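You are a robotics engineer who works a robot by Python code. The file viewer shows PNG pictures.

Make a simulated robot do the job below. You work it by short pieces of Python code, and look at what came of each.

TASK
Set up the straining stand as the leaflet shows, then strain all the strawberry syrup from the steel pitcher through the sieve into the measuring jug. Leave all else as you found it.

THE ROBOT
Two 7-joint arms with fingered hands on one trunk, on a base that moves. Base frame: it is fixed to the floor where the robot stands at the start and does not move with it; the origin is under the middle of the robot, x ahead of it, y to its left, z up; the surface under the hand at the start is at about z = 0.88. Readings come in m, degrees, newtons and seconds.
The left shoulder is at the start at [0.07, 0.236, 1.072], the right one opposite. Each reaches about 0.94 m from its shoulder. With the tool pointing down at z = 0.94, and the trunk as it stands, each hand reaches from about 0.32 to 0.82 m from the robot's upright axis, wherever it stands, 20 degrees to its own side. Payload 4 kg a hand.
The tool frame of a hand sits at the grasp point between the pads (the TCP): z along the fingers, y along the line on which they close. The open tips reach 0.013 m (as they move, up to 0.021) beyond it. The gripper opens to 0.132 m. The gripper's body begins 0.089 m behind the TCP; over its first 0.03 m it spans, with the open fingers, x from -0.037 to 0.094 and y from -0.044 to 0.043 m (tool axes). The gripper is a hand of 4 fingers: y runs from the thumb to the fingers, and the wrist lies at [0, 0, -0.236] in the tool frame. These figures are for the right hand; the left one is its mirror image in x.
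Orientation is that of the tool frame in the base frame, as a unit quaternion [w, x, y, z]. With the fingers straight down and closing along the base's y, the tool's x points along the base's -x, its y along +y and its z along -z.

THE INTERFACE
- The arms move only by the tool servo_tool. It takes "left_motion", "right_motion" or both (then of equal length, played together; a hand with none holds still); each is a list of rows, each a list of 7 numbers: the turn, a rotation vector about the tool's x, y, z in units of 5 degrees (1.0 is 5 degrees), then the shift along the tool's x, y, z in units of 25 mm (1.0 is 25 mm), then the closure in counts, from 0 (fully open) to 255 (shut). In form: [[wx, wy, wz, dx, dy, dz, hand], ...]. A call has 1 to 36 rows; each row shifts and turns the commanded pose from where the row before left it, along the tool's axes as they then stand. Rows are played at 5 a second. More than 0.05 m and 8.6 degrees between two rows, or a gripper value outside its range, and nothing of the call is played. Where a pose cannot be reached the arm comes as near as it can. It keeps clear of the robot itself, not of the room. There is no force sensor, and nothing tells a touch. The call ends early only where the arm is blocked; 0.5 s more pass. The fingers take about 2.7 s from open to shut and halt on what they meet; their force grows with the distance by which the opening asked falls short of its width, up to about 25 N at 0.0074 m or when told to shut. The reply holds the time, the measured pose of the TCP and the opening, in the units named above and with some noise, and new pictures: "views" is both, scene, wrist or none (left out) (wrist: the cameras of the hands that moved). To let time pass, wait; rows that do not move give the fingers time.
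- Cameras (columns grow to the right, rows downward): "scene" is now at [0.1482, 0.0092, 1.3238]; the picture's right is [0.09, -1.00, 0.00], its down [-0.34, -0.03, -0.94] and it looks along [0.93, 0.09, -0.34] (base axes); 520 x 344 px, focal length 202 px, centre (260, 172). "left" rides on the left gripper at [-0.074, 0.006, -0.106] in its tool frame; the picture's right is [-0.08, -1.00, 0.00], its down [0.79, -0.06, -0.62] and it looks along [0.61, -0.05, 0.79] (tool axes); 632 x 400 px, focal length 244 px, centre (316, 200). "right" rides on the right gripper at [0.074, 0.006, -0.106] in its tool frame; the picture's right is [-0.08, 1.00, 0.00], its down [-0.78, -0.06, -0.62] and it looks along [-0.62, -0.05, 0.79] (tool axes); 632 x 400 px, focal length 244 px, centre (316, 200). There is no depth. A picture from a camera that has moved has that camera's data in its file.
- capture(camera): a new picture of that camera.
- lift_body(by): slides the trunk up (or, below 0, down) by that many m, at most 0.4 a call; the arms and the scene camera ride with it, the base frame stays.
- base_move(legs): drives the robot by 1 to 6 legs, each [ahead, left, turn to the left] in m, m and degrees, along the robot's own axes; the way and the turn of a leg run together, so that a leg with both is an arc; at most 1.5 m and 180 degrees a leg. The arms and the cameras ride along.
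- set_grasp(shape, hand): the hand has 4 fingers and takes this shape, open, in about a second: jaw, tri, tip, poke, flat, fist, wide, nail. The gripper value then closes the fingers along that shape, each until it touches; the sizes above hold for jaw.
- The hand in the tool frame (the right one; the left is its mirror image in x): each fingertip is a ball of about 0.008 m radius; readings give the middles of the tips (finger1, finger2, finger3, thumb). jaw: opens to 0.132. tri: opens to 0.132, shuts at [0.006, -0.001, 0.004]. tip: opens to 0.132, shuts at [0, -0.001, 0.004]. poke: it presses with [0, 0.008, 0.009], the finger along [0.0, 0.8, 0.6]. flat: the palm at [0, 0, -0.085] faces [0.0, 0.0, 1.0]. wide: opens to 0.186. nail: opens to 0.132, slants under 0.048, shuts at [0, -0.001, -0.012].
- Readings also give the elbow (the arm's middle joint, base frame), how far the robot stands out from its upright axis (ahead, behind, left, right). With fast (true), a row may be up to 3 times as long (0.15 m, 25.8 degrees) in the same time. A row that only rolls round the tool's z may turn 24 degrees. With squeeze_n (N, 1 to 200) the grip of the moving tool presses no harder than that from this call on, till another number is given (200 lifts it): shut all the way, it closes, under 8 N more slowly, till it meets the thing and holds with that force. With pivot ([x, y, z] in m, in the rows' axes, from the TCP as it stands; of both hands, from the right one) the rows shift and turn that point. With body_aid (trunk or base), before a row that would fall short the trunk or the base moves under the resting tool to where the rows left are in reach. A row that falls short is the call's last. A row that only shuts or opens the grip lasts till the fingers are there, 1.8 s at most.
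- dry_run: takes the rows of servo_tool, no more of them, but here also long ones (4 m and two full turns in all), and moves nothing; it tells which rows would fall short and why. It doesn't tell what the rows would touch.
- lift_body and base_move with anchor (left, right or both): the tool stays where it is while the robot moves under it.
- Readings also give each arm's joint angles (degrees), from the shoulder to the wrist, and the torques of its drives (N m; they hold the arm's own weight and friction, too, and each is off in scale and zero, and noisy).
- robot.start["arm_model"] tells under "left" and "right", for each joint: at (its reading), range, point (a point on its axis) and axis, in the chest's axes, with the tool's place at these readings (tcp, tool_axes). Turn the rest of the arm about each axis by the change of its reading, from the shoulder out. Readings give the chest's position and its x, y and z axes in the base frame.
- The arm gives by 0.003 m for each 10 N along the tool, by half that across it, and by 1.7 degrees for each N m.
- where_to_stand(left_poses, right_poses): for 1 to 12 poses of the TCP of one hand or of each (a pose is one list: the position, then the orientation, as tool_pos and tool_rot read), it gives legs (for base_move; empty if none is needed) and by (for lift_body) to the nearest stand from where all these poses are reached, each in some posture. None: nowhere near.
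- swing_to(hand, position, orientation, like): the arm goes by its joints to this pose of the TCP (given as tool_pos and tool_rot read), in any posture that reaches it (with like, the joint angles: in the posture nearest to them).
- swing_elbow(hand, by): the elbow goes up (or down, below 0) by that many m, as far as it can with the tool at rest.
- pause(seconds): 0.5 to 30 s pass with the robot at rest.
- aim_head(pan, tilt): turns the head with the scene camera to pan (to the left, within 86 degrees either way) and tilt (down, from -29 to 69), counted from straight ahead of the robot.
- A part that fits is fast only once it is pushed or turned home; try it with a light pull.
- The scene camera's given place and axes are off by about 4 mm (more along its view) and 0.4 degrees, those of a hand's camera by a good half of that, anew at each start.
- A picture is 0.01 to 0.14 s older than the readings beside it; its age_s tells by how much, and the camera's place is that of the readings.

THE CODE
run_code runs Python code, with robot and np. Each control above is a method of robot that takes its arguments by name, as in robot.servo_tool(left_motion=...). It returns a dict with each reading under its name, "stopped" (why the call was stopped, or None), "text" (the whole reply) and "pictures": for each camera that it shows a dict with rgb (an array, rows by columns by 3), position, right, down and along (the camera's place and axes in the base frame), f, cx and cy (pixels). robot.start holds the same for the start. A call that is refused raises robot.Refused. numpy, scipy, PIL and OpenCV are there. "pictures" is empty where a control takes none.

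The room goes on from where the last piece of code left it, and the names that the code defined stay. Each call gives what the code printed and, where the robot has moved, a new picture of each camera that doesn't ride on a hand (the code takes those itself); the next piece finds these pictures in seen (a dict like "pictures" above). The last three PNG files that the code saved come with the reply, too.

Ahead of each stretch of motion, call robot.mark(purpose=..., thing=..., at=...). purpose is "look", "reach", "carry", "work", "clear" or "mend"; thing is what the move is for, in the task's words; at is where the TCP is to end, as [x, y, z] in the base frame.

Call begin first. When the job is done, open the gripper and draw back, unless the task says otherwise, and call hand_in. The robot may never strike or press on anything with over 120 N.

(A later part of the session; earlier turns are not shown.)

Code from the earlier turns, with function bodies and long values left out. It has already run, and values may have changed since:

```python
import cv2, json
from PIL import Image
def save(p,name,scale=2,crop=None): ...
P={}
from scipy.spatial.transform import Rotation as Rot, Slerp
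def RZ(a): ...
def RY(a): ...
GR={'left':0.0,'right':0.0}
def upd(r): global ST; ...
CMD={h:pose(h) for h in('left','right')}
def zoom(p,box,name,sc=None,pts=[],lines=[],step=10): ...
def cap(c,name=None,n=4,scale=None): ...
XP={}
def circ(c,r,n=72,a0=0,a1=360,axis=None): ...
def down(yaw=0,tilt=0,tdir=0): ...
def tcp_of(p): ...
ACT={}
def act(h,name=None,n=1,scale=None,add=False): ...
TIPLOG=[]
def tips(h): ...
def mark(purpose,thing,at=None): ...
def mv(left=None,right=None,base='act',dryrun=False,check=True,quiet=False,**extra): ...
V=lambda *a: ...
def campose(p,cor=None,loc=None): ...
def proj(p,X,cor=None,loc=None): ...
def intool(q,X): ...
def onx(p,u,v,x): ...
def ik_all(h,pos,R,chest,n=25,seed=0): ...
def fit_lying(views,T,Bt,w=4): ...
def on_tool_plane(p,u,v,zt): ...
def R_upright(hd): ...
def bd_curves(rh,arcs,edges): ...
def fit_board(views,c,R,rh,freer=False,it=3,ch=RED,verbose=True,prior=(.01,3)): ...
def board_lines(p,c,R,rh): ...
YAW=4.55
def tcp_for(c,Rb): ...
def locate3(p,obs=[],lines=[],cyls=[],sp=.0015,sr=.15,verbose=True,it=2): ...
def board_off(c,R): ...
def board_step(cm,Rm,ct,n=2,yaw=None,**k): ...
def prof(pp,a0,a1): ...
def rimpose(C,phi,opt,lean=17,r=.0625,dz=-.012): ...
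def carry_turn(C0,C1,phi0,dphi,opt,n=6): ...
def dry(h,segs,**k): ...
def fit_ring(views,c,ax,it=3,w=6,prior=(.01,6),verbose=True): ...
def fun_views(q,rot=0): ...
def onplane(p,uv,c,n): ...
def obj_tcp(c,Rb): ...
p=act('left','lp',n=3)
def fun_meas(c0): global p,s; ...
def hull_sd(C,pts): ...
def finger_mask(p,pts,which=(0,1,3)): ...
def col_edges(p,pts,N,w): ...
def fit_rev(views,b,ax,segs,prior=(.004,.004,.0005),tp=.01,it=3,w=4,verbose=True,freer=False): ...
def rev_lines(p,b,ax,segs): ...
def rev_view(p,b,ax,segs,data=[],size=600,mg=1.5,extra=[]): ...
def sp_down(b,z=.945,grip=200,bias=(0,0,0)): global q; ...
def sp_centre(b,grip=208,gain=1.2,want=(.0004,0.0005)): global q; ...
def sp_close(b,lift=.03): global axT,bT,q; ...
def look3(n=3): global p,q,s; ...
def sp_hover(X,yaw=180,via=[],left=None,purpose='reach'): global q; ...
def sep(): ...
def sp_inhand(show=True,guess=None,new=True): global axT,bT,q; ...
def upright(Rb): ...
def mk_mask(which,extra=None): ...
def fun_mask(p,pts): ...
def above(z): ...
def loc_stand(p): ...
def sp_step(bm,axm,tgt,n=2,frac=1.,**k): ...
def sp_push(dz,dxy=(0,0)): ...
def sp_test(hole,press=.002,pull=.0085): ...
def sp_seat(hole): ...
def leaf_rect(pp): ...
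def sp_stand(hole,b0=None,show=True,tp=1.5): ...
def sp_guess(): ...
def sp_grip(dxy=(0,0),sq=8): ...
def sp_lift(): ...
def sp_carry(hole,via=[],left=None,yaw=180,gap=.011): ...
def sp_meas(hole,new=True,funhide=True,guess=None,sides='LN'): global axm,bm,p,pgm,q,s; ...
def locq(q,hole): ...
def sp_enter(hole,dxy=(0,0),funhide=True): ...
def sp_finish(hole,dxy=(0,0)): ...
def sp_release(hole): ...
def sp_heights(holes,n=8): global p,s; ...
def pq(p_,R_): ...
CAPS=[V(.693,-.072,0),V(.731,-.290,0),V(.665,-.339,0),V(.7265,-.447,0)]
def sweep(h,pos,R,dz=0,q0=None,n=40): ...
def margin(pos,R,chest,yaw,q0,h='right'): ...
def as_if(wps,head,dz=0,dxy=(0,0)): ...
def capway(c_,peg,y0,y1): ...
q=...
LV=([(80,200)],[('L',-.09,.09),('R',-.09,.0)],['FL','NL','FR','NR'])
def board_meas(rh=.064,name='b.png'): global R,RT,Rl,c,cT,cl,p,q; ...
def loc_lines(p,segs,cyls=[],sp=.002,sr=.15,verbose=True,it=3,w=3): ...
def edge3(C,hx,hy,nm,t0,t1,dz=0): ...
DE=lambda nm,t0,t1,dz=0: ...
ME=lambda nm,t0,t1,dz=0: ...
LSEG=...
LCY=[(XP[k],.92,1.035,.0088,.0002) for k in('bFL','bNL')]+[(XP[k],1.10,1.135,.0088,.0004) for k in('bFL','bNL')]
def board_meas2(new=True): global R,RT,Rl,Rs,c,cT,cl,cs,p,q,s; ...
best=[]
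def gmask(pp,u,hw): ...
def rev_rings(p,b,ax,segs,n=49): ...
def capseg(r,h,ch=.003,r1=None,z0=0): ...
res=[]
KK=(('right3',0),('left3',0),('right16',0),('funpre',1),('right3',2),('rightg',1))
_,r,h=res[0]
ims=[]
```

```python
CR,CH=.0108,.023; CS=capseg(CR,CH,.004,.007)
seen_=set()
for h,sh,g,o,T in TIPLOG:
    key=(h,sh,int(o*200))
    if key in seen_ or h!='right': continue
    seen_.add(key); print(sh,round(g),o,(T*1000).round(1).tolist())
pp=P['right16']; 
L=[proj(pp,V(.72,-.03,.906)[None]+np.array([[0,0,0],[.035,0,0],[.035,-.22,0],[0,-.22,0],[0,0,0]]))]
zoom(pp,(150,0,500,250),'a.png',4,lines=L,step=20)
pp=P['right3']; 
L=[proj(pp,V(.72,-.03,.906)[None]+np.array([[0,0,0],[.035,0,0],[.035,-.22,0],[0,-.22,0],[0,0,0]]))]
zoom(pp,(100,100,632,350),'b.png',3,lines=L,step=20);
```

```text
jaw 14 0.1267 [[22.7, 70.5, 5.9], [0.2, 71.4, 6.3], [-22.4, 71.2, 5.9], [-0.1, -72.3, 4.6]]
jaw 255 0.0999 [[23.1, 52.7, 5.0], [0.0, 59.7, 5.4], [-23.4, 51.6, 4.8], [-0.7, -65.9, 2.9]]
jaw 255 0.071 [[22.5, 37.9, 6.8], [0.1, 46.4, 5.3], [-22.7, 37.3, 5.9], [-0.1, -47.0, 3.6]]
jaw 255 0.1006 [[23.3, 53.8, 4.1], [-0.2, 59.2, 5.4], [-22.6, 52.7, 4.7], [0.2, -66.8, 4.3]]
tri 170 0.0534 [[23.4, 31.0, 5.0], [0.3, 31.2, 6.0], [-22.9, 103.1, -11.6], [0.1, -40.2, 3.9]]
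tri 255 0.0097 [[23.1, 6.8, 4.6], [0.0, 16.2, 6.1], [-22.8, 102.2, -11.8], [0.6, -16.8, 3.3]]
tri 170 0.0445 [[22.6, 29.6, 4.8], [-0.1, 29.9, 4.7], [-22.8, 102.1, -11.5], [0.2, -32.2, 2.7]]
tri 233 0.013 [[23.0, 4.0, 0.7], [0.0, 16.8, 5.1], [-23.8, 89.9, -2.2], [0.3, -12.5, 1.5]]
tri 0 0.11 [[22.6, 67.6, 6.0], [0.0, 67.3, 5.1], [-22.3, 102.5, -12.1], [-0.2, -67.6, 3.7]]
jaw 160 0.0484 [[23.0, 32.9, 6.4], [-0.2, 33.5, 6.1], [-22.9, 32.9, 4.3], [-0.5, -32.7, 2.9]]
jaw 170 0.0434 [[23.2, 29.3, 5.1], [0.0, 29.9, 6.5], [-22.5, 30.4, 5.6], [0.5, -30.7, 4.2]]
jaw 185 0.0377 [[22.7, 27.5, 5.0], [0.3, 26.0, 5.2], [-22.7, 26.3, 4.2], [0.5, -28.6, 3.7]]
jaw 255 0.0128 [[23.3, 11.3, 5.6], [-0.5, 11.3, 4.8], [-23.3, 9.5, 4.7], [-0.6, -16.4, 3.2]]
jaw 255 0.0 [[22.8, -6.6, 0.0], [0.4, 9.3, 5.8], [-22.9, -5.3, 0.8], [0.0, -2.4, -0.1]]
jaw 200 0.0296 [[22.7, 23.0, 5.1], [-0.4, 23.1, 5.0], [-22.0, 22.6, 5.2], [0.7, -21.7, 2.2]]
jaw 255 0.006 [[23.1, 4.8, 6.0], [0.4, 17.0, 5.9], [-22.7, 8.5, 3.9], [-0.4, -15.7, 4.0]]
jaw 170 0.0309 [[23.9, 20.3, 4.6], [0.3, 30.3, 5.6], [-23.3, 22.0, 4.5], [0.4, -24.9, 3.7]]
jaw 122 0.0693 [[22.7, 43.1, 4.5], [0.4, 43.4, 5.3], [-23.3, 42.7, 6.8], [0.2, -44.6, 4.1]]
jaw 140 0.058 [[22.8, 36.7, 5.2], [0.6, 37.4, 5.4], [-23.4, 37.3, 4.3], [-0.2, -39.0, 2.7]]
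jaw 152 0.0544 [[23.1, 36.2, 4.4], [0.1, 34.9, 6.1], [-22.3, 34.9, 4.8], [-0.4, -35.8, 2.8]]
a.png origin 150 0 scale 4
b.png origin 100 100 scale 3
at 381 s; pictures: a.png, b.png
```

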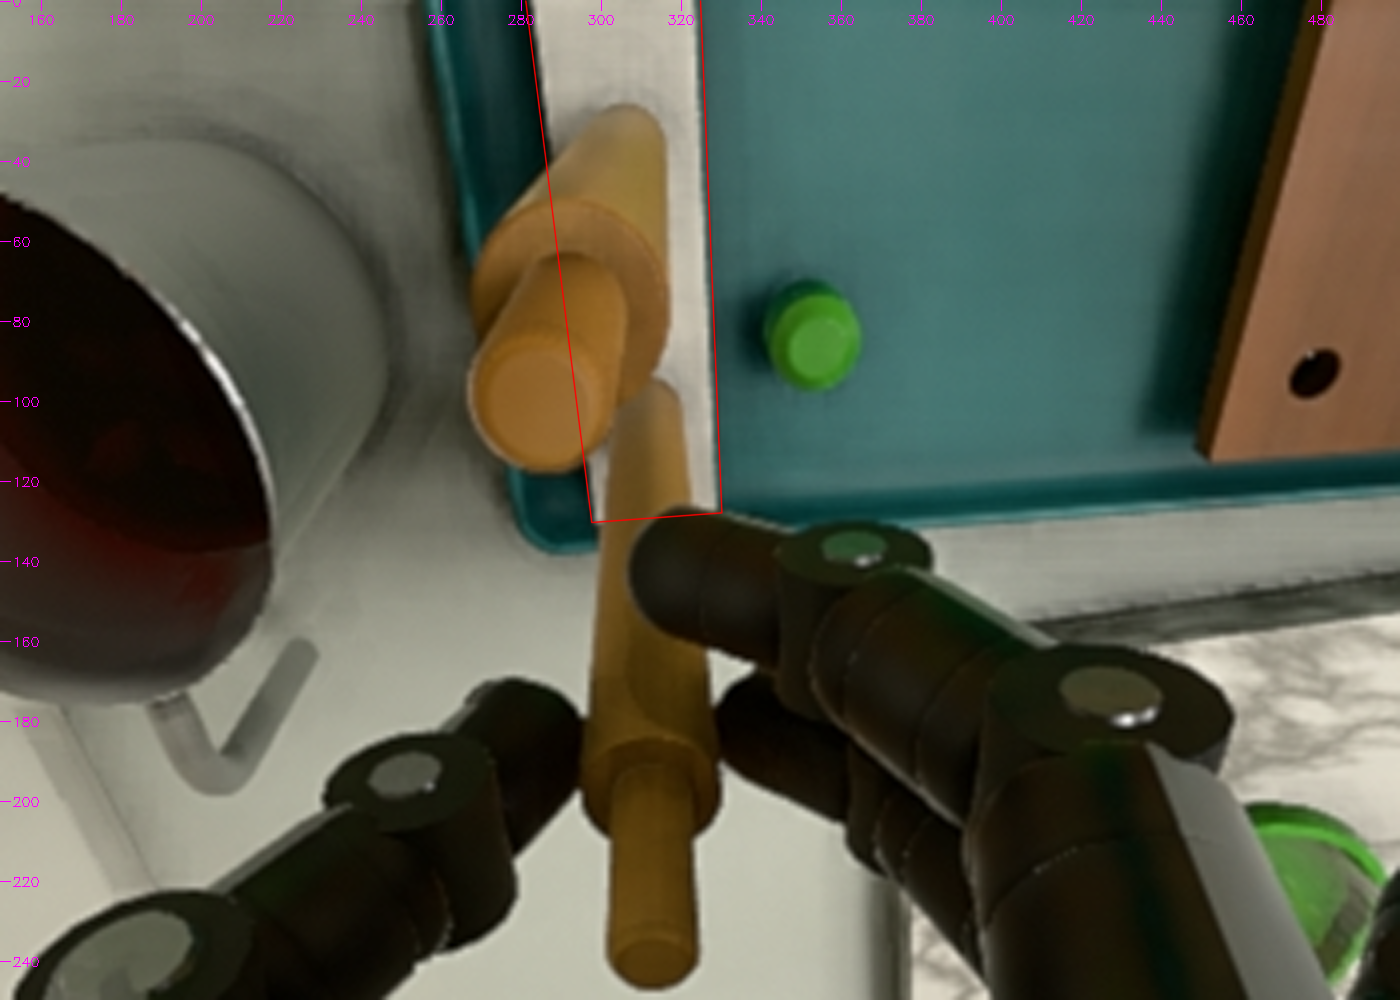

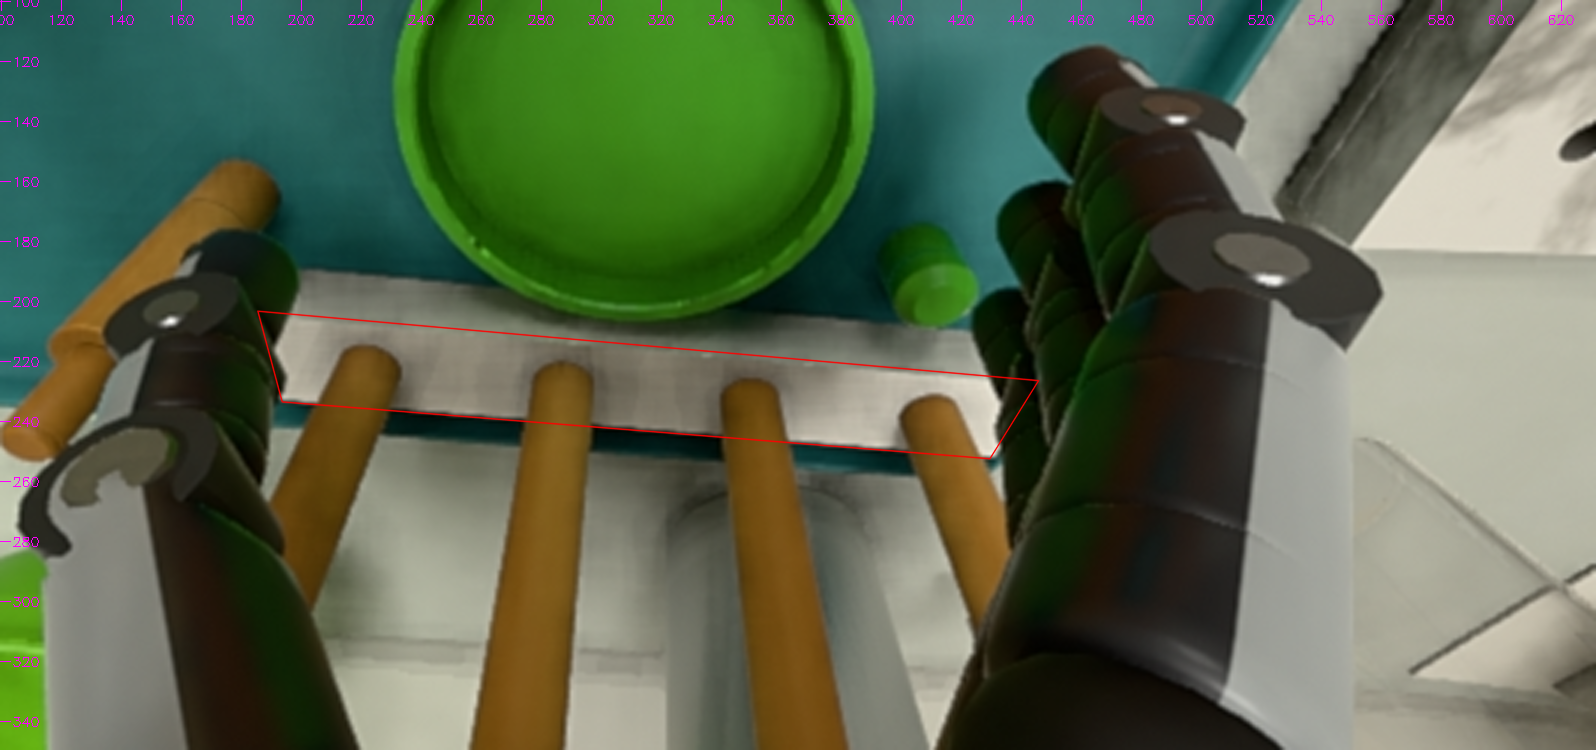

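```python
ims=[]
for k in ('rightg','funpre'):
    pp=P[k]
    L=[proj(pp,V(.72,-.03,.906)[None]+np.array([[0,0,0],[.035,0,0],[.035,-.22,0],[0,-.22,0],[0,0,0]]))]
    L+=[proj(pp,np.array([[x,y,.897] for y in np.linspace(-.45,-.2,10)])) for x in (.77,)]
    ims.append(zoom(pp,(200,0,632,250),None,3,lines=L,step=20))
Image.fromarray(np.vstack(ims)).save('a.png')
s=cap('scene','sc',n=8)
L=[proj(s,np.array([[.77,-.02,.897],[.77,-.49,.897],[.39,-.49,.897]]))]+[proj(s,V(.72,-.03,.906)[None]+np.array([[0,0,0],[.035,0,0],[.035,-.22,0],[0,-.22,0],[0,0,0]]))]
for c_ in CAPS: L+=rev_lines(s,c_+[0,0,.887],V(0,0,1),CS)
zoom(s,(240,130,400,240),'b.png',10,lines=L);
```

```text
b.png origin 240 130 scale 10
at 381 s; pictures: a.png, b.png
```

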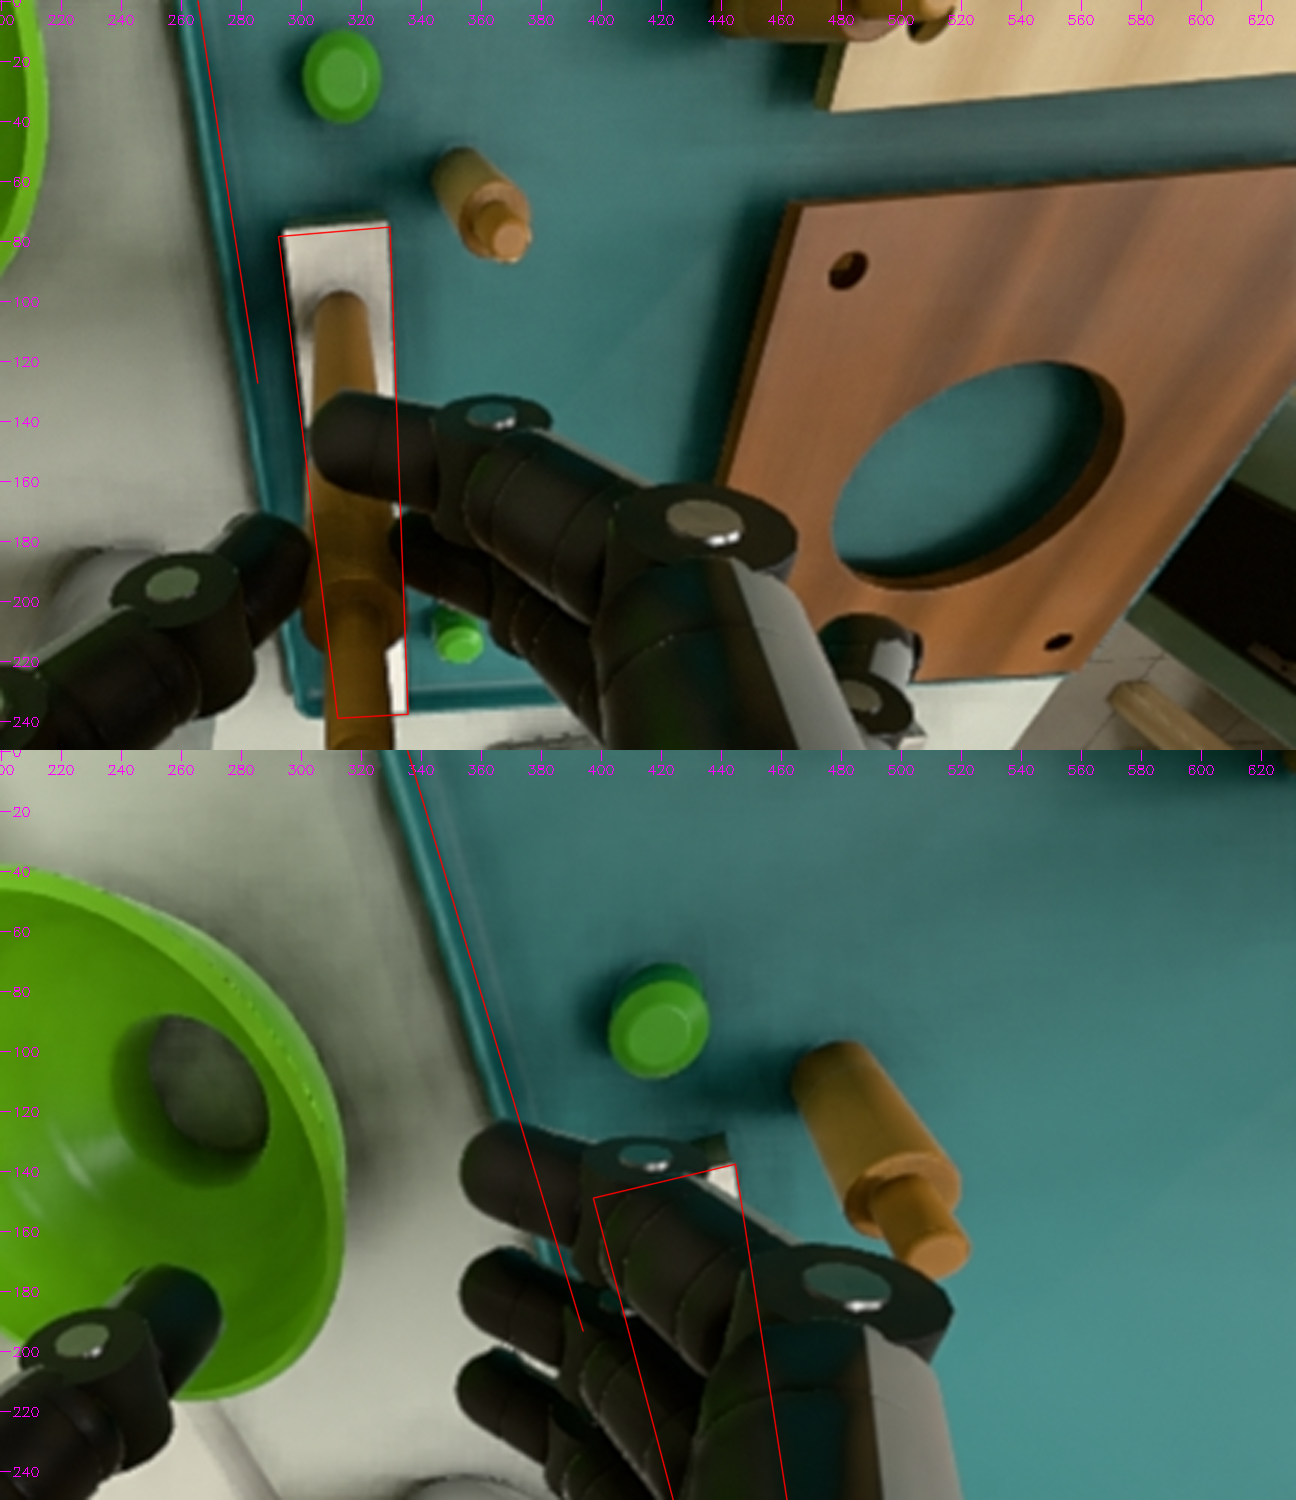

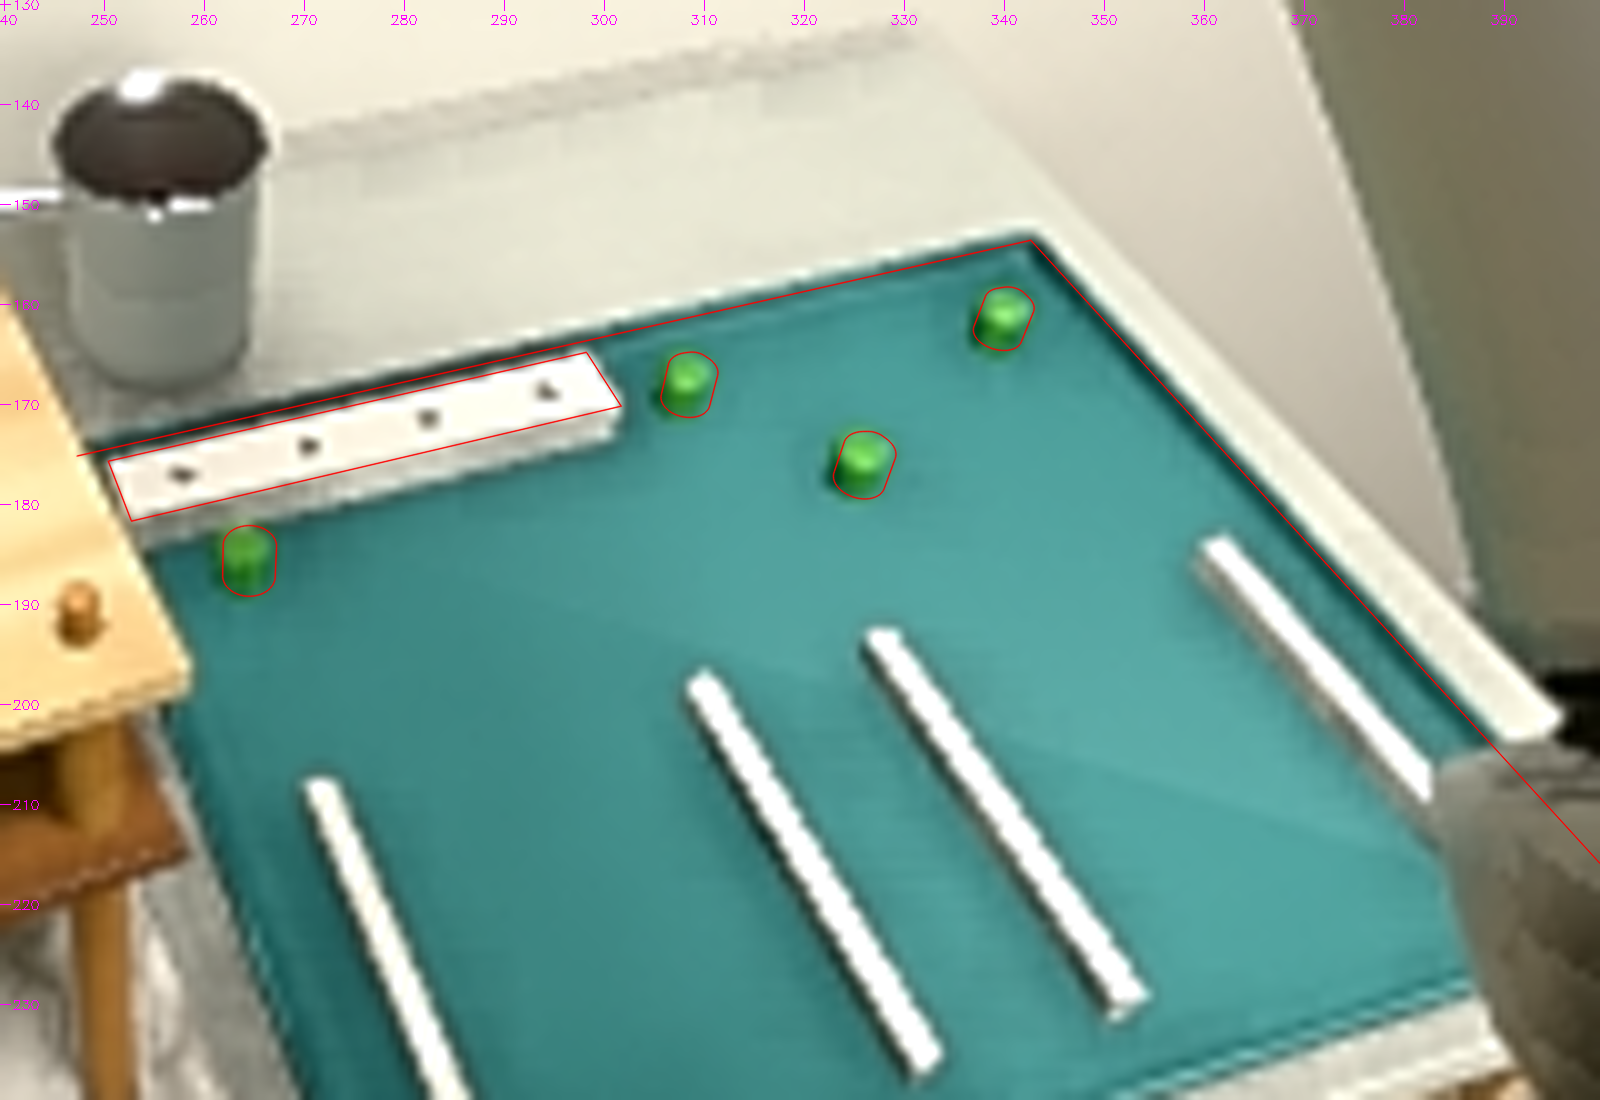

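```python
p0,R0_=CMD['right']
mark('clear','light board',[p0[0],p0[1]-.02,1.21])
mv(right=[([(p0+[0,0,.002],)],dict(n=1)),156,([(p0+[0,0,.03],),(V(p0[0]+.003,p0[1]-.02,1.21),down(105),150)],dict(n=4))],base='cmd',squeeze_n=200)
upd(robot.set_grasp(shape='tip',hand='right')); GR['right']=0.; tips('right')
look3()
loc_lines(p,LSEG,LCY); cl,Rl,data=fit_board([(p,*LV)],V(.5506,.1362,1.155),RZ(YAW),.064,ch=None,prior=(.002,.2))
save(q,'r.png',2); save(p,'l.png',2)
def tR_(yaw,lean): return down(yaw)@RY(-lean)
print(tR_(165,8))
```

```text
right 6 rows t=383.6 at [0.6275 0.1205 1.2092] err [-0.5 -0.5 -0.8] mm [ 0.01 -0.03  0.14] open 0.0534
   q [135.8, 14.7, -124.6, 88.7, -70.9, 44.1, -26.3] tq [20.69, 0.94, 6.8, -7.45, 0.08, -0.03, 0.15] elbow [0.43, -0.1125, 1.5489]
right tip open 0.1312 [[0.0234, 0.0971, -0.008], [0.0006, 0.0727, 0.0053], [-0.0231, 0.0971, -0.0074], [0.0, -0.0743, 0.0054]]
left loc [1.2 0.8 1. ] [-0.08 -0.   -0.08] line res [-0.1, -0.1, 0.1, -0.1, 0.01, -0.2, 0.15]
board c [0.5501 0.1399 1.1561] rot [ 0.06 -0.03  4.57] rh 0.064 sd [0.2  0.55 0.34] [0.08 0.11 0.11] rms 5.3 holes [('FL', [-0.0, -1.7]), ('NL', [-0.4, -2.6]), ('FR', [-0.0, -1.8]), ('NR', [-2.3, -5.5])]
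[[ 0.9565 -0.2588 -0.1344]
 [-0.2563 -0.9659  0.036 ]
 [-0.1392  0.     -0.9903]]
at 385 s; pictures: scene, r.png, l.png
```

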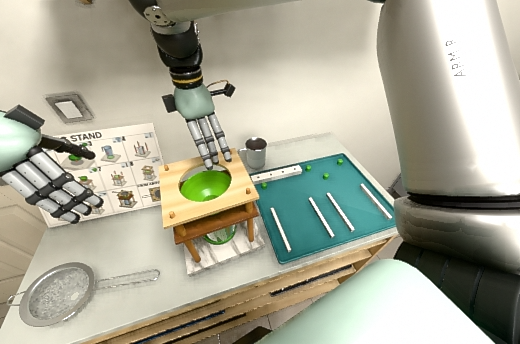

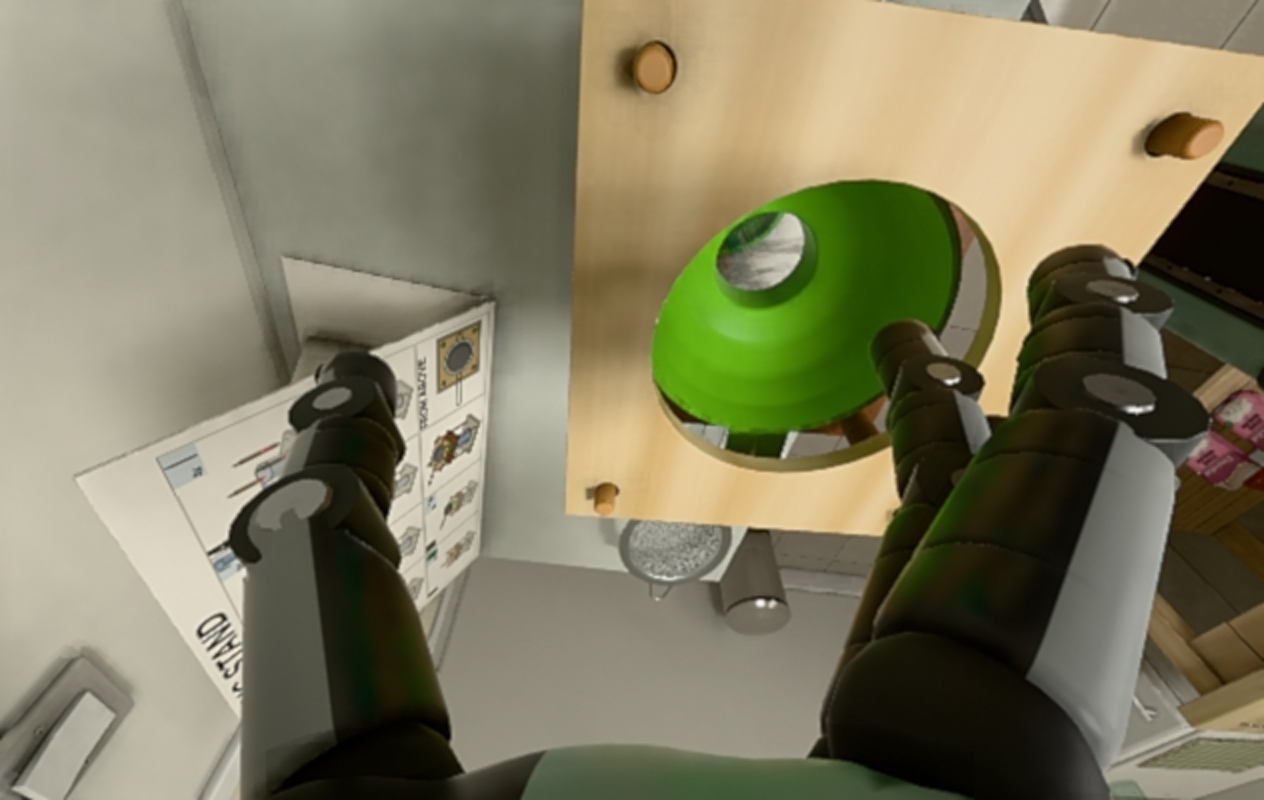

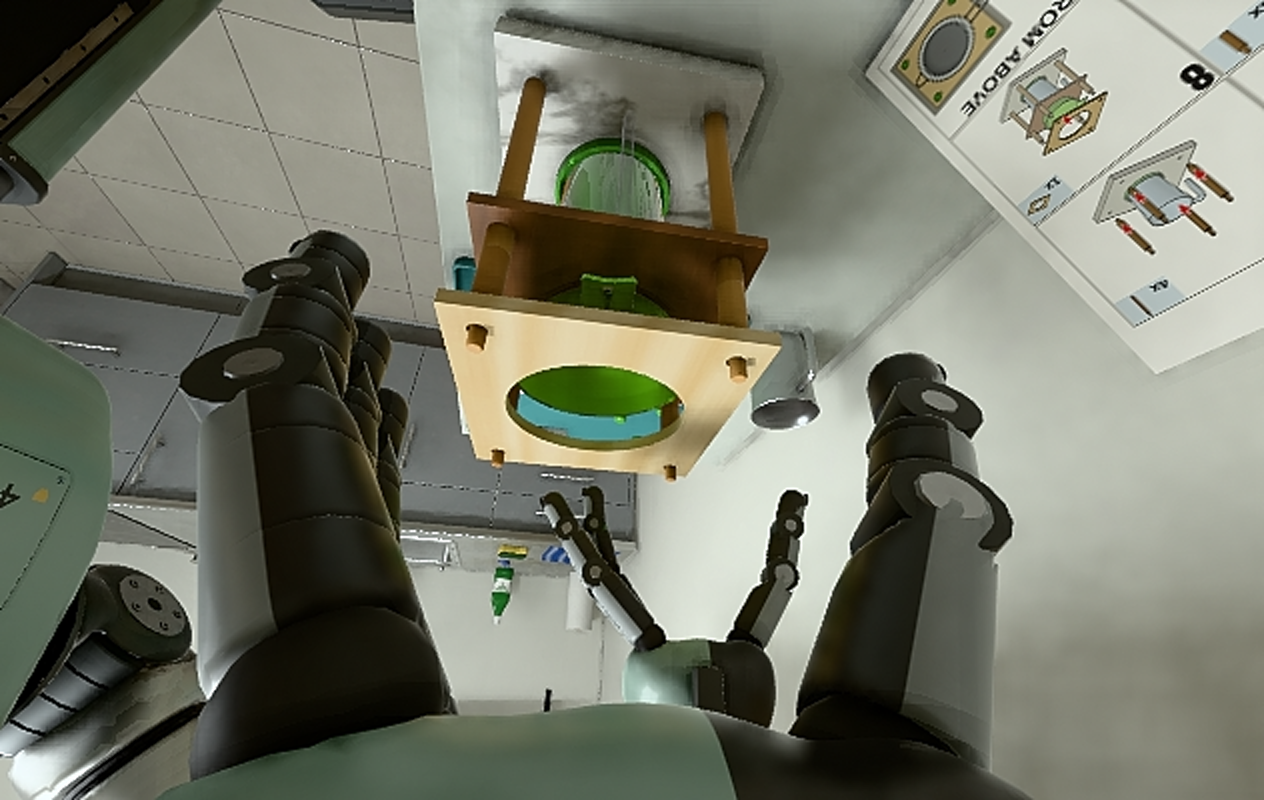

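```python
def tR_(yaw,lean): return down(yaw)@RY(lean)
P['pegq']=q; P['pegp']=p; P['pegs']=s
CAPS=[V(.695,-.070,0),V(.7318,-.2885,0),V(.666,-.336,0),V(.7265,-.445,0)]
PIN=V(0,-.001,.0045)   # pinch point in the tool
def cap_tcp(X,R_,h): return V(X[0],X[1],h)-R_@PIN
Rc=tR_(165,7); print(Rc)
hov=cap_tcp(CAPS[0],Rc,.935)
segs=[([(V(.665,-.06,1.205),tR_(150,7),120),(V(.685,-.078,1.06),Rc,175),(hov,Rc,178)],dict(v=.04,rad=.05))]
print(dry('right',segs+[[(cap_tcp(CAPS[0],Rc,.9),)],[(V(.685,-.078,1.06),),(V(.665,-.04,1.21),),(V(*XP['bFL'][:2],1.2),)]]))
```

```text
[[ 0.9587 -0.2588  0.1177]
 [-0.2569 -0.9659 -0.0315]
 [ 0.1219  0.     -0.9925]]
(36, 'every row is in reach')
at 385 s; pictures: scene
```

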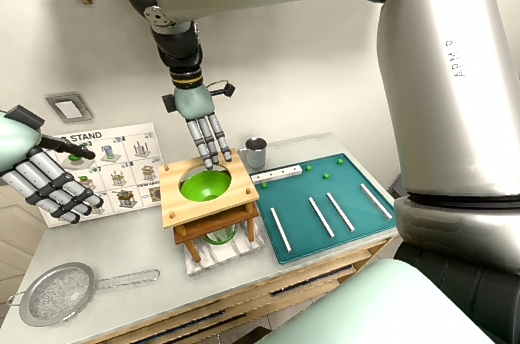

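```python
mark('reach','green cap',hov)
mv(right=segs,base='cmd',squeeze_n=200); tips('right')
def cap_see(X,name='b.png',w=5):
    global q
    q=act('right','_rnow',n=3); q['loc']=np.zeros(6)
    b,ax,data=fit_rev([(q,mk_mask((1,3)))],V(X[0],X[1],.887),V(0,0,1),CS,w=w,it=4)
    e=intool(q,b+[0,0,.013]); print('cap waist in tool',(e*1000).round(1))
    Image.fromarray(np.hstack([rev_view(q,b,ax,CS,data,800),cv2.resize(q['rgb'],None,fx=2,fy=2)[:,100:1200]])).save(name); return b,e
b,e=cap_see(CAPS[0])
```

```text
right 15 rows t=388.6 at [ 0.695  -0.072   0.9395] err [ 0.8 -1.2  0.1] mm [ 0.32  0.05 -0.06] open 0.0408
   q [105.3, 41.5, -126.0, 92.6, -61.7, 3.5, -104.0] tq [21.91, -1.53, 8.63, -3.27, 0.05, -0.03, 0.15] elbow [0.4815, -0.2553, 1.368]
right tip open 0.0408 [[0.0226, 0.0961, -0.0073], [0.0001, 0.028, 0.0046], [-0.0233, 0.1014, -0.0118], [-0.0001, -0.03, 0.0047]]
rev b [ 0.697  -0.0713  0.8869] tilt [ 0. -0.] sd [0.2  0.11 0.5 ] [0.01 0.01] bias [-0.13] n [88] rms 0.31
cap waist in tool [-3.  -0.9 39.5]
at 389 s; pictures: scene, b.png
```

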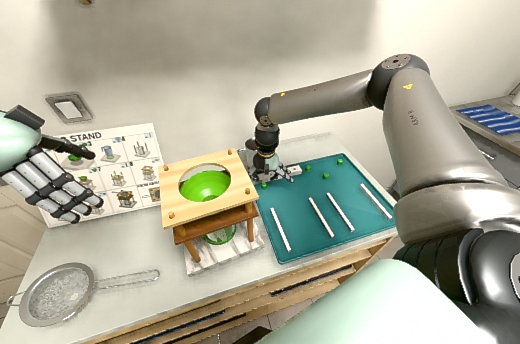

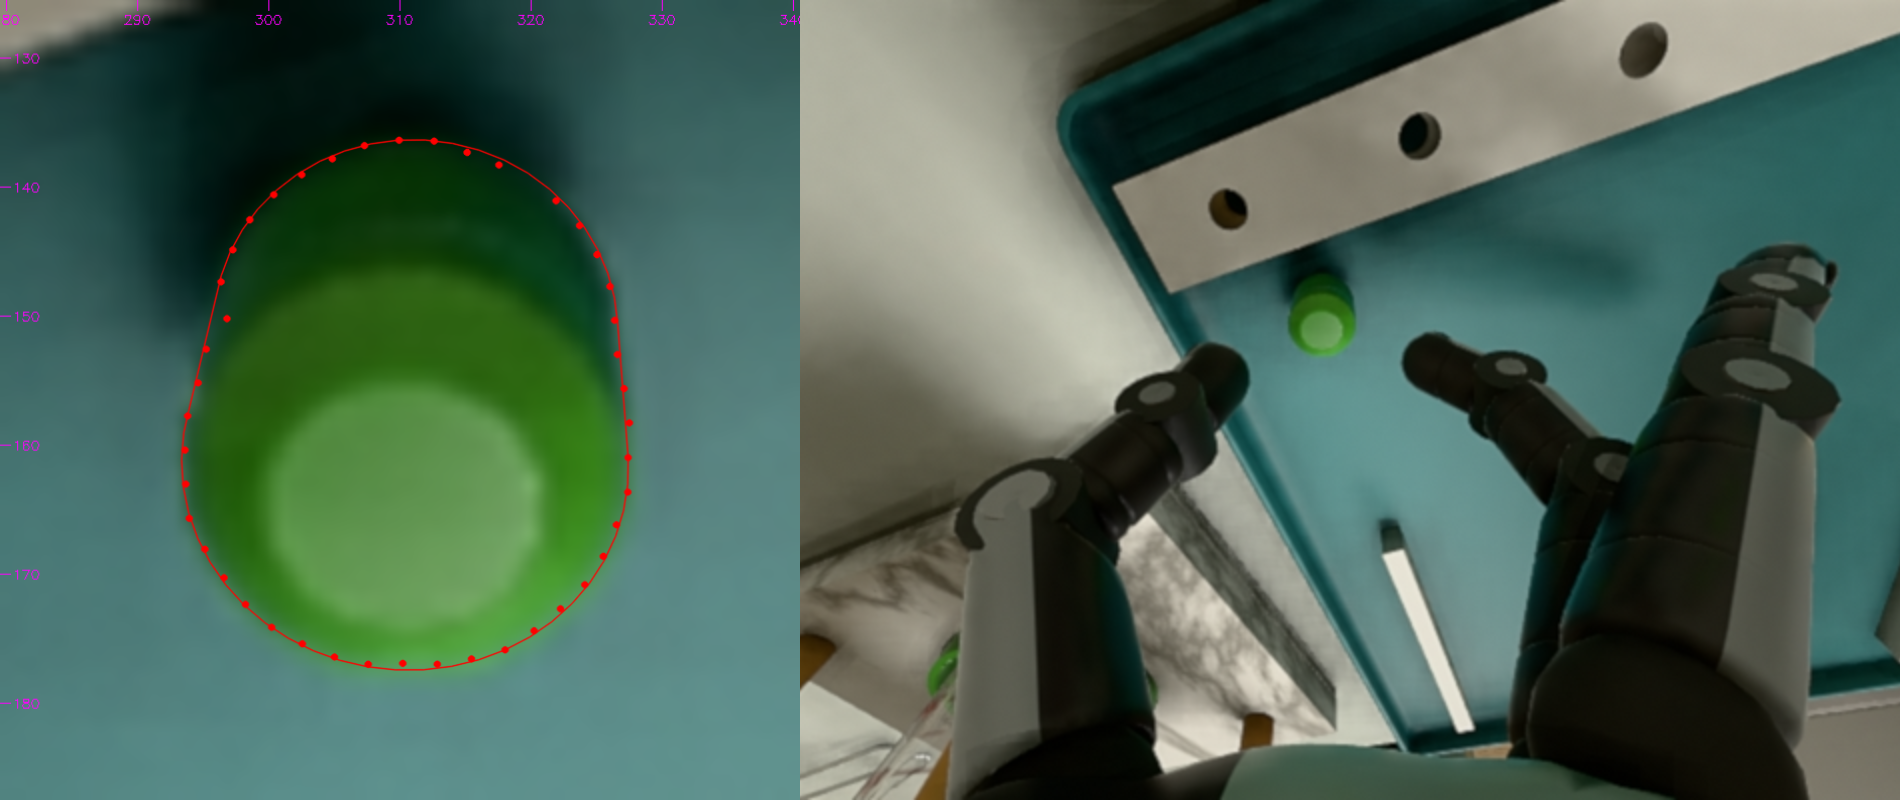

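```python
def cap_down(b,grip=194,bias=.0004):
    Rc=CMD['right'][1]; g=cap_tcp(b-Rc[:,0]*bias,Rc,.900); off=ACT['right'][0]-CMD['right'][0]; off[2]=.0008
    mark('reach','green cap',g)
    mv(right=[([(g-off,None,grip)],dict(n=3))],base='cmd'); tips('right')
    return cap_see(b,w=4)
b,e=cap_down(b)
```

```text
right 3 rows t=389.7 at [ 0.6958 -0.0698  0.9037] err [0.9 1.1 0. ] mm [ 0.28  0.13 -0.17] open 0.0313
   q [100.9, 40.0, -126.5, 89.9, -58.4, 1.6, -104.6] tq [22.06, -0.55, 8.3, -2.32, 0.14, -0.21, 0.12] elbow [0.4873, -0.2434, 1.3473]
right tip open 0.0313 [[0.0231, 0.1011, -0.0099], [-0.0006, 0.0227, 0.0046], [-0.0239, 0.1007, -0.01], [-0.0002, -0.0255, 0.0029]]
rev b [ 0.6963 -0.0716  0.887 ] tilt [-0. -0.] sd [0.24 0.11 0.48] [0.01 0.01] bias [-0.03] n [87] rms 0.65
cap waist in tool [0.5 1.6 3.7]
at 390 s; pictures: scene, b.png
```

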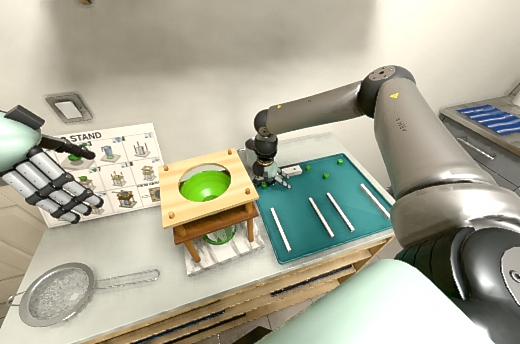

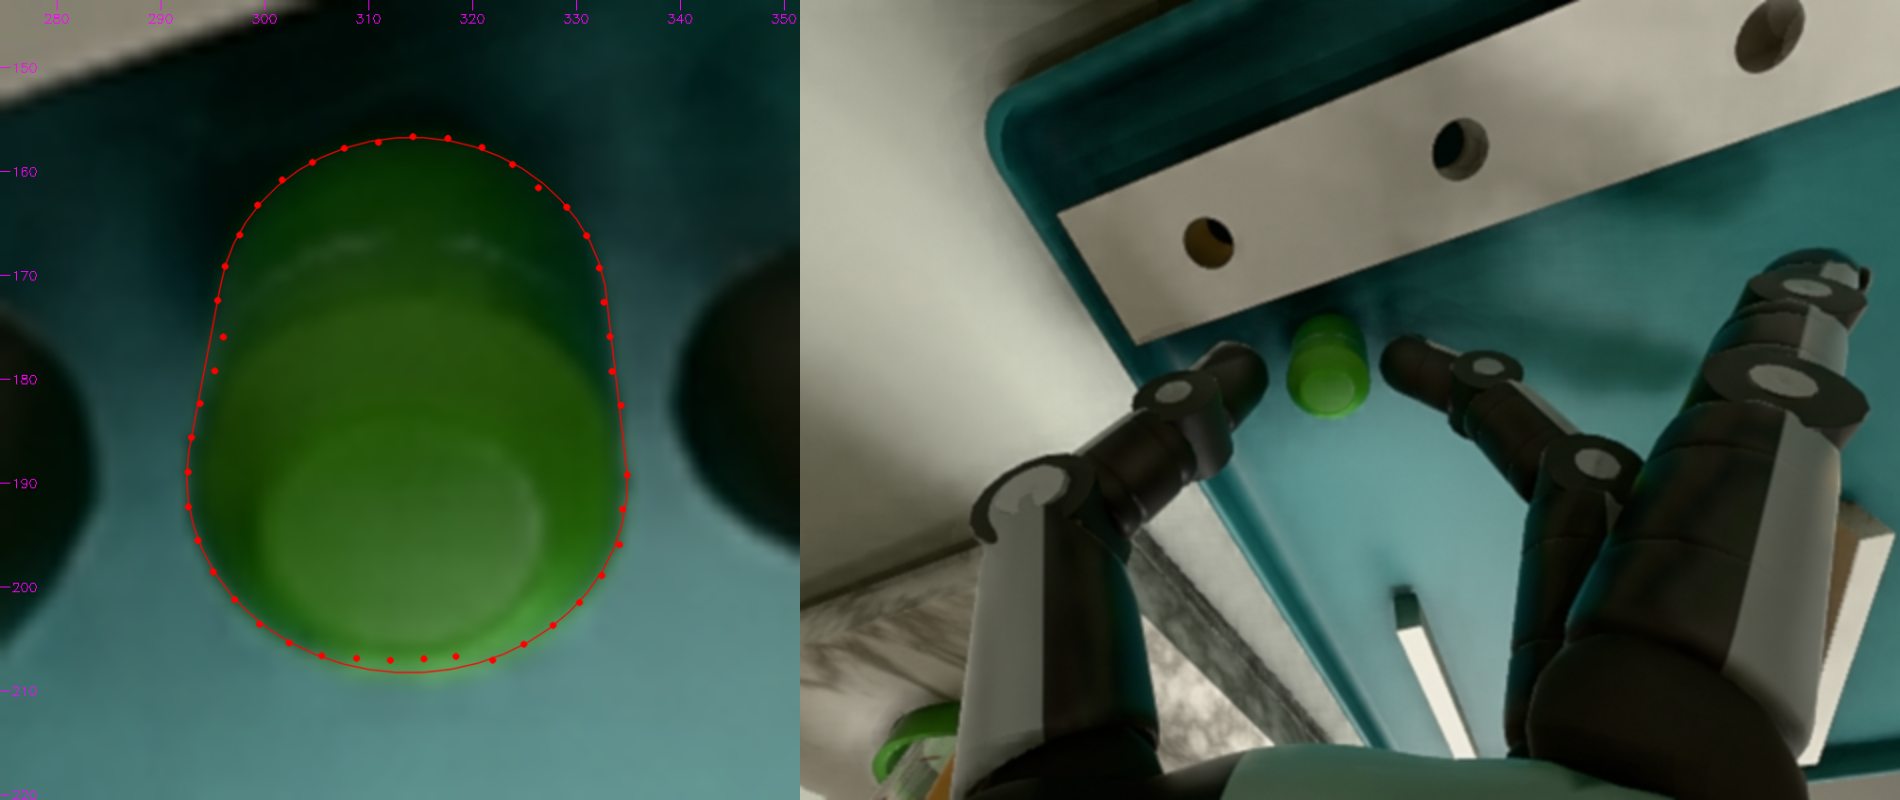

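```python
def cap_grip(sq=8):
    mv(right=[([(CMD['right'][0],None,208)],dict(n=1)),255,255,255],base='cmd',squeeze_n=sq); tips('right'); print('sep',sep())
    for i in range(3):
        if sep()<.0368: break
        upd(robot.pause(seconds=.5)); tips('right'); print('sep',sep())
    return sep()<.0372
CSW=capseg(CR,CH,.004,.007,z0=-.013)   # about the waist
def cap_inhand(guess=None,new=True,name='b.png'):
    global q,cbT,caT
    if new: q=act('right','_rnow',n=3); q['loc']=np.zeros(6)
    tp,tR=tcp_of(q); g,a=guess or (V(0,0,.004),RY(-7)@V(0,0,-1))
    t2,ax,data=fit_rev([(q,mk_mask((1,3)))],tp+tR@g,tR@a,CSW,w=4,it=4,tp=4,prior=(.0012,.002,.001))
    cbT=intool(q,t2); caT=tR.T@ax; print('waist in tool',(cbT*1000).round(1),'axis in tool',np.degrees(caT[:2]).round(1),'world tilt',np.degrees(ax[:2]).round(1),'sep',round(sep(),4))
    b=t2-ax*.013
    ex=[proj(q,circ(b+ax*.019,CR,49,axis=ax)),proj(q,circ(b+ax*.023,.007,49,axis=ax))]
    Image.fromarray(np.hstack([rev_view(q,b,ax,CS,data,800,extra=ex),rev_view(q,b,ax,[(0,.023,.00001)],[],800,mg=3)])).save(name)
if cap_grip():
    p0=CMD['right'][0]; mark('carry','green cap',p0+[0,0,.024])
    mv(right=[([(p0+[0,0,.024],)],dict(n=3,ease=False))],base='cmd'); tips('right')
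cap_inhand()
```

```text
right 4 rows t=391.6 at [ 0.6955 -0.0702  0.9028] err [ 0.5  0.7 -0.9] mm [ 0.35  0.04 -0.13] open 0.0197
   q [100.9, 40.1, -126.5, 89.9, -58.4, 1.6, -104.7] tq [22.1, -1.07, 8.28, -2.56, 0.12, -0.12, 0.06] elbow [0.4858, -0.2462, 1.3499]
right tip open 0.0197 [[0.0225, 0.0921, -0.0033], [-0.0008, 0.0155, 0.0051], [-0.0227, 0.0874, 0.0002], [0.0002, -0.0191, 0.0029]]
sep 0.034684290392049254
right 3 rows t=392.6 at [ 0.6932 -0.0711  0.9285] err [-1.8 -0.2  0.8] mm [ 0.23  0.04 -0.06] open 0.0196
   q [103.6, 41.3, -125.7, 91.8, -61.0, 2.6, -104.3] tq [21.96, -0.86, 8.33, -3.09, 0.08, -0.03, 0.01] elbow [0.4816, -0.2495, 1.3607]
right tip open 0.0196 [[0.0233, 0.0851, 0.0015], [-0.0008, 0.0155, 0.0051], [-0.0223, 0.0834, 0.0022], [0.0002, -0.0191, 0.0029]]
rev b [ 0.693  -0.0712  0.9247] tilt [-0.83 -0.03] sd [0.55 0.25 0.91] [0.99 2.3 ] bias [-0.05] n [56] rms 0.53
waist in tool [-0.6  0.1  3.8] axis in tool [6.1 0. ] world tilt [-0.8 -0. ] sep 0.0347
at 393 s; pictures: scene, b.png
```

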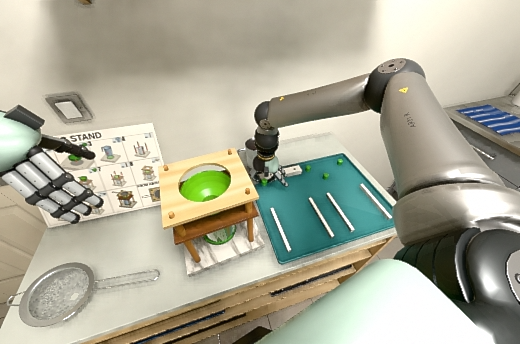

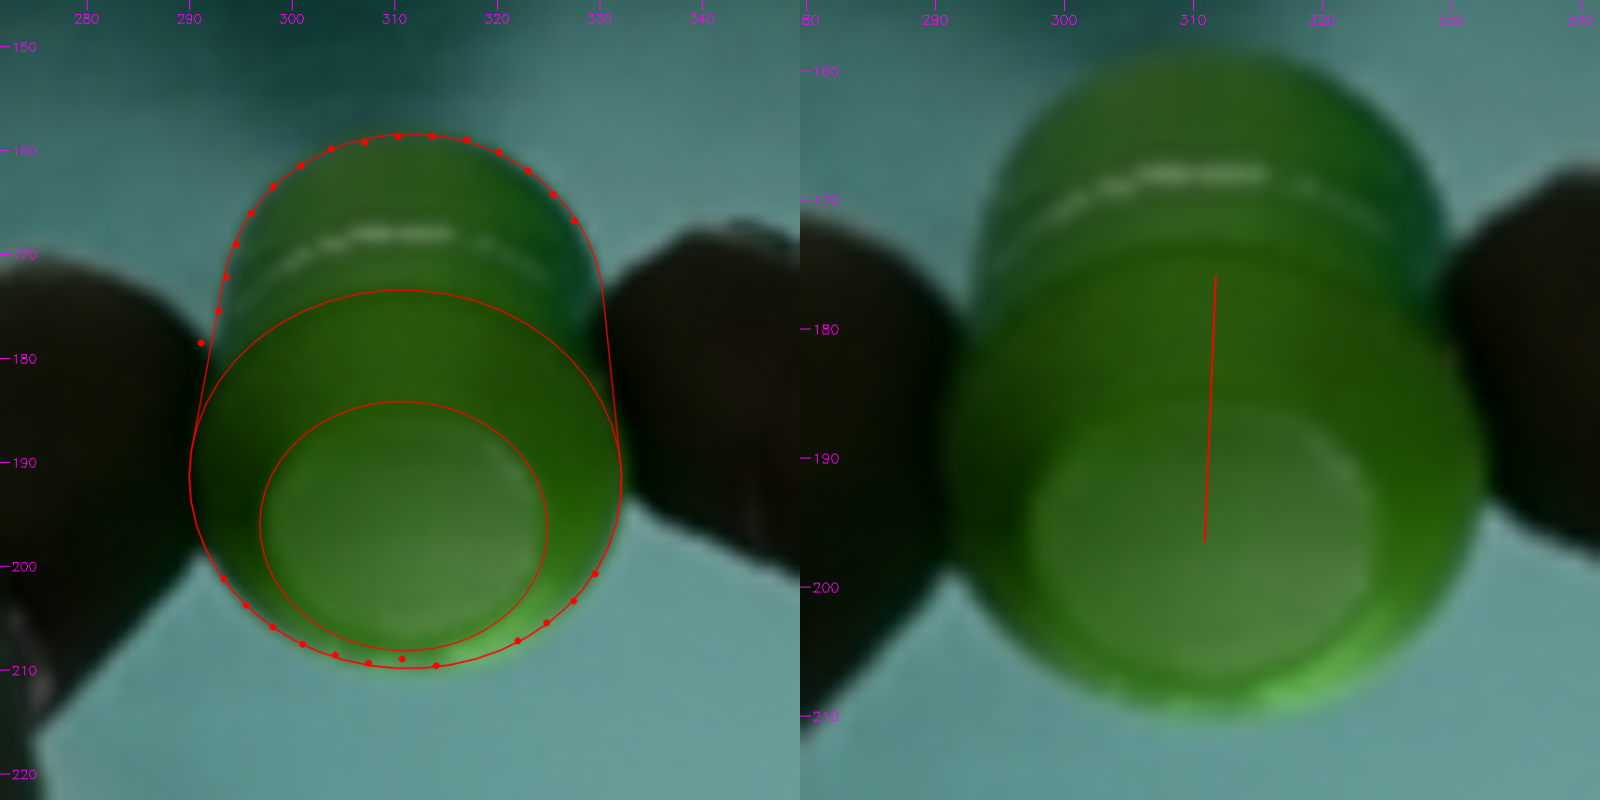

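```python
ZB=1.155; ZT=1.1655
PGS=[('P',[(0,.0049),(.0095,.0049),(.0105,.004)])]
def cap_pose(X,zb,yaw):
    """tool pose that holds the cap upright with its bottom at X,zb"""
    R_=down(yaw); R_=Rot.align_vectors([[0,0,1]],[R_@caT])[0].as_matrix()@R_
    return V(X[0],X[1],zb+.013)-R_@cbT,R_
H=XP['bFL']; t1,R1=cap_pose(H,ZT+.016,168)
segs=[([(V(.685,-.078,1.06),),(V(.668,-.055,1.215),),(V(H[0]+.005,H[1]-.03,1.215),R1),(t1,R1)],dict(v=.04,rad=.05))]
mark('carry','green cap',t1-[0,0,.026])
mv(right=segs,base='cmd'); tips('right')
look3(); cap_inhand(new=False,guess=(cbT,caT))
u=proj(q,V(H[0],H[1],1.17)); a1=zoom(q,(u[0]-60,u[1]-50,u[0]+60,u[1]+70),None,7,lines=rev_lines(q,V(H[0],H[1],ZB),V(0,0,1),PGS))
loc_lines(p,LSEG,LCY)
u=proj(p,V(H[0],H[1],1.18)); a2=zoom(p,(u[0]-40,u[1]-40,u[0]+40,u[1]+44),None,10,lines=rev_lines(p,V(H[0],H[1],ZB),V(0,0,1),PGS)+rev_lines(p,ACT['right'][0]+ACT['right'][1]@cbT,ACT['right'][1]@caT,CSW))
Image.fromarray(np.hstack([a1,a2])).save('a.png')
```

```text
right 17 rows t=397.1 at [0.622  0.2264 1.1979] err [ 3.1 -0.6 -0.4] mm [0.18 0.06 0.11] open 0.0196
   q [132.3, 0.5, -120.1, 80.7, -69.8, 40.2, -80.8] tq [20.16, 3.2, 5.57, -8.66, 0.08, -0.06, -0.01] elbow [0.4279, -0.024, 1.5393]
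right tip open 0.0196 [[0.0233, 0.0851, 0.0015], [-0.0008, 0.0155, 0.0051], [-0.0223, 0.0834, 0.0022], [0.0002, -0.0191, 0.0029]]
rev b [0.6219 0.2263 1.1944] tilt [-0.72  0.01] sd [0.56 0.22 0.89] [0.98 2.18] bias [0.03] n [57] rms 0.45
waist in tool [-0.4  0.1  3.5] axis in tool [5.3 0. ] world tilt [-0.7  0. ] sep 0.0347
left loc [1.5 1.  1.1] [-0.1   0.02 -0.13] line res [-0.01, -0.0, 0.1, -0.08, 0.01, -0.19, 0.18]
at 397 s; pictures: scene, b.png, a.png
```

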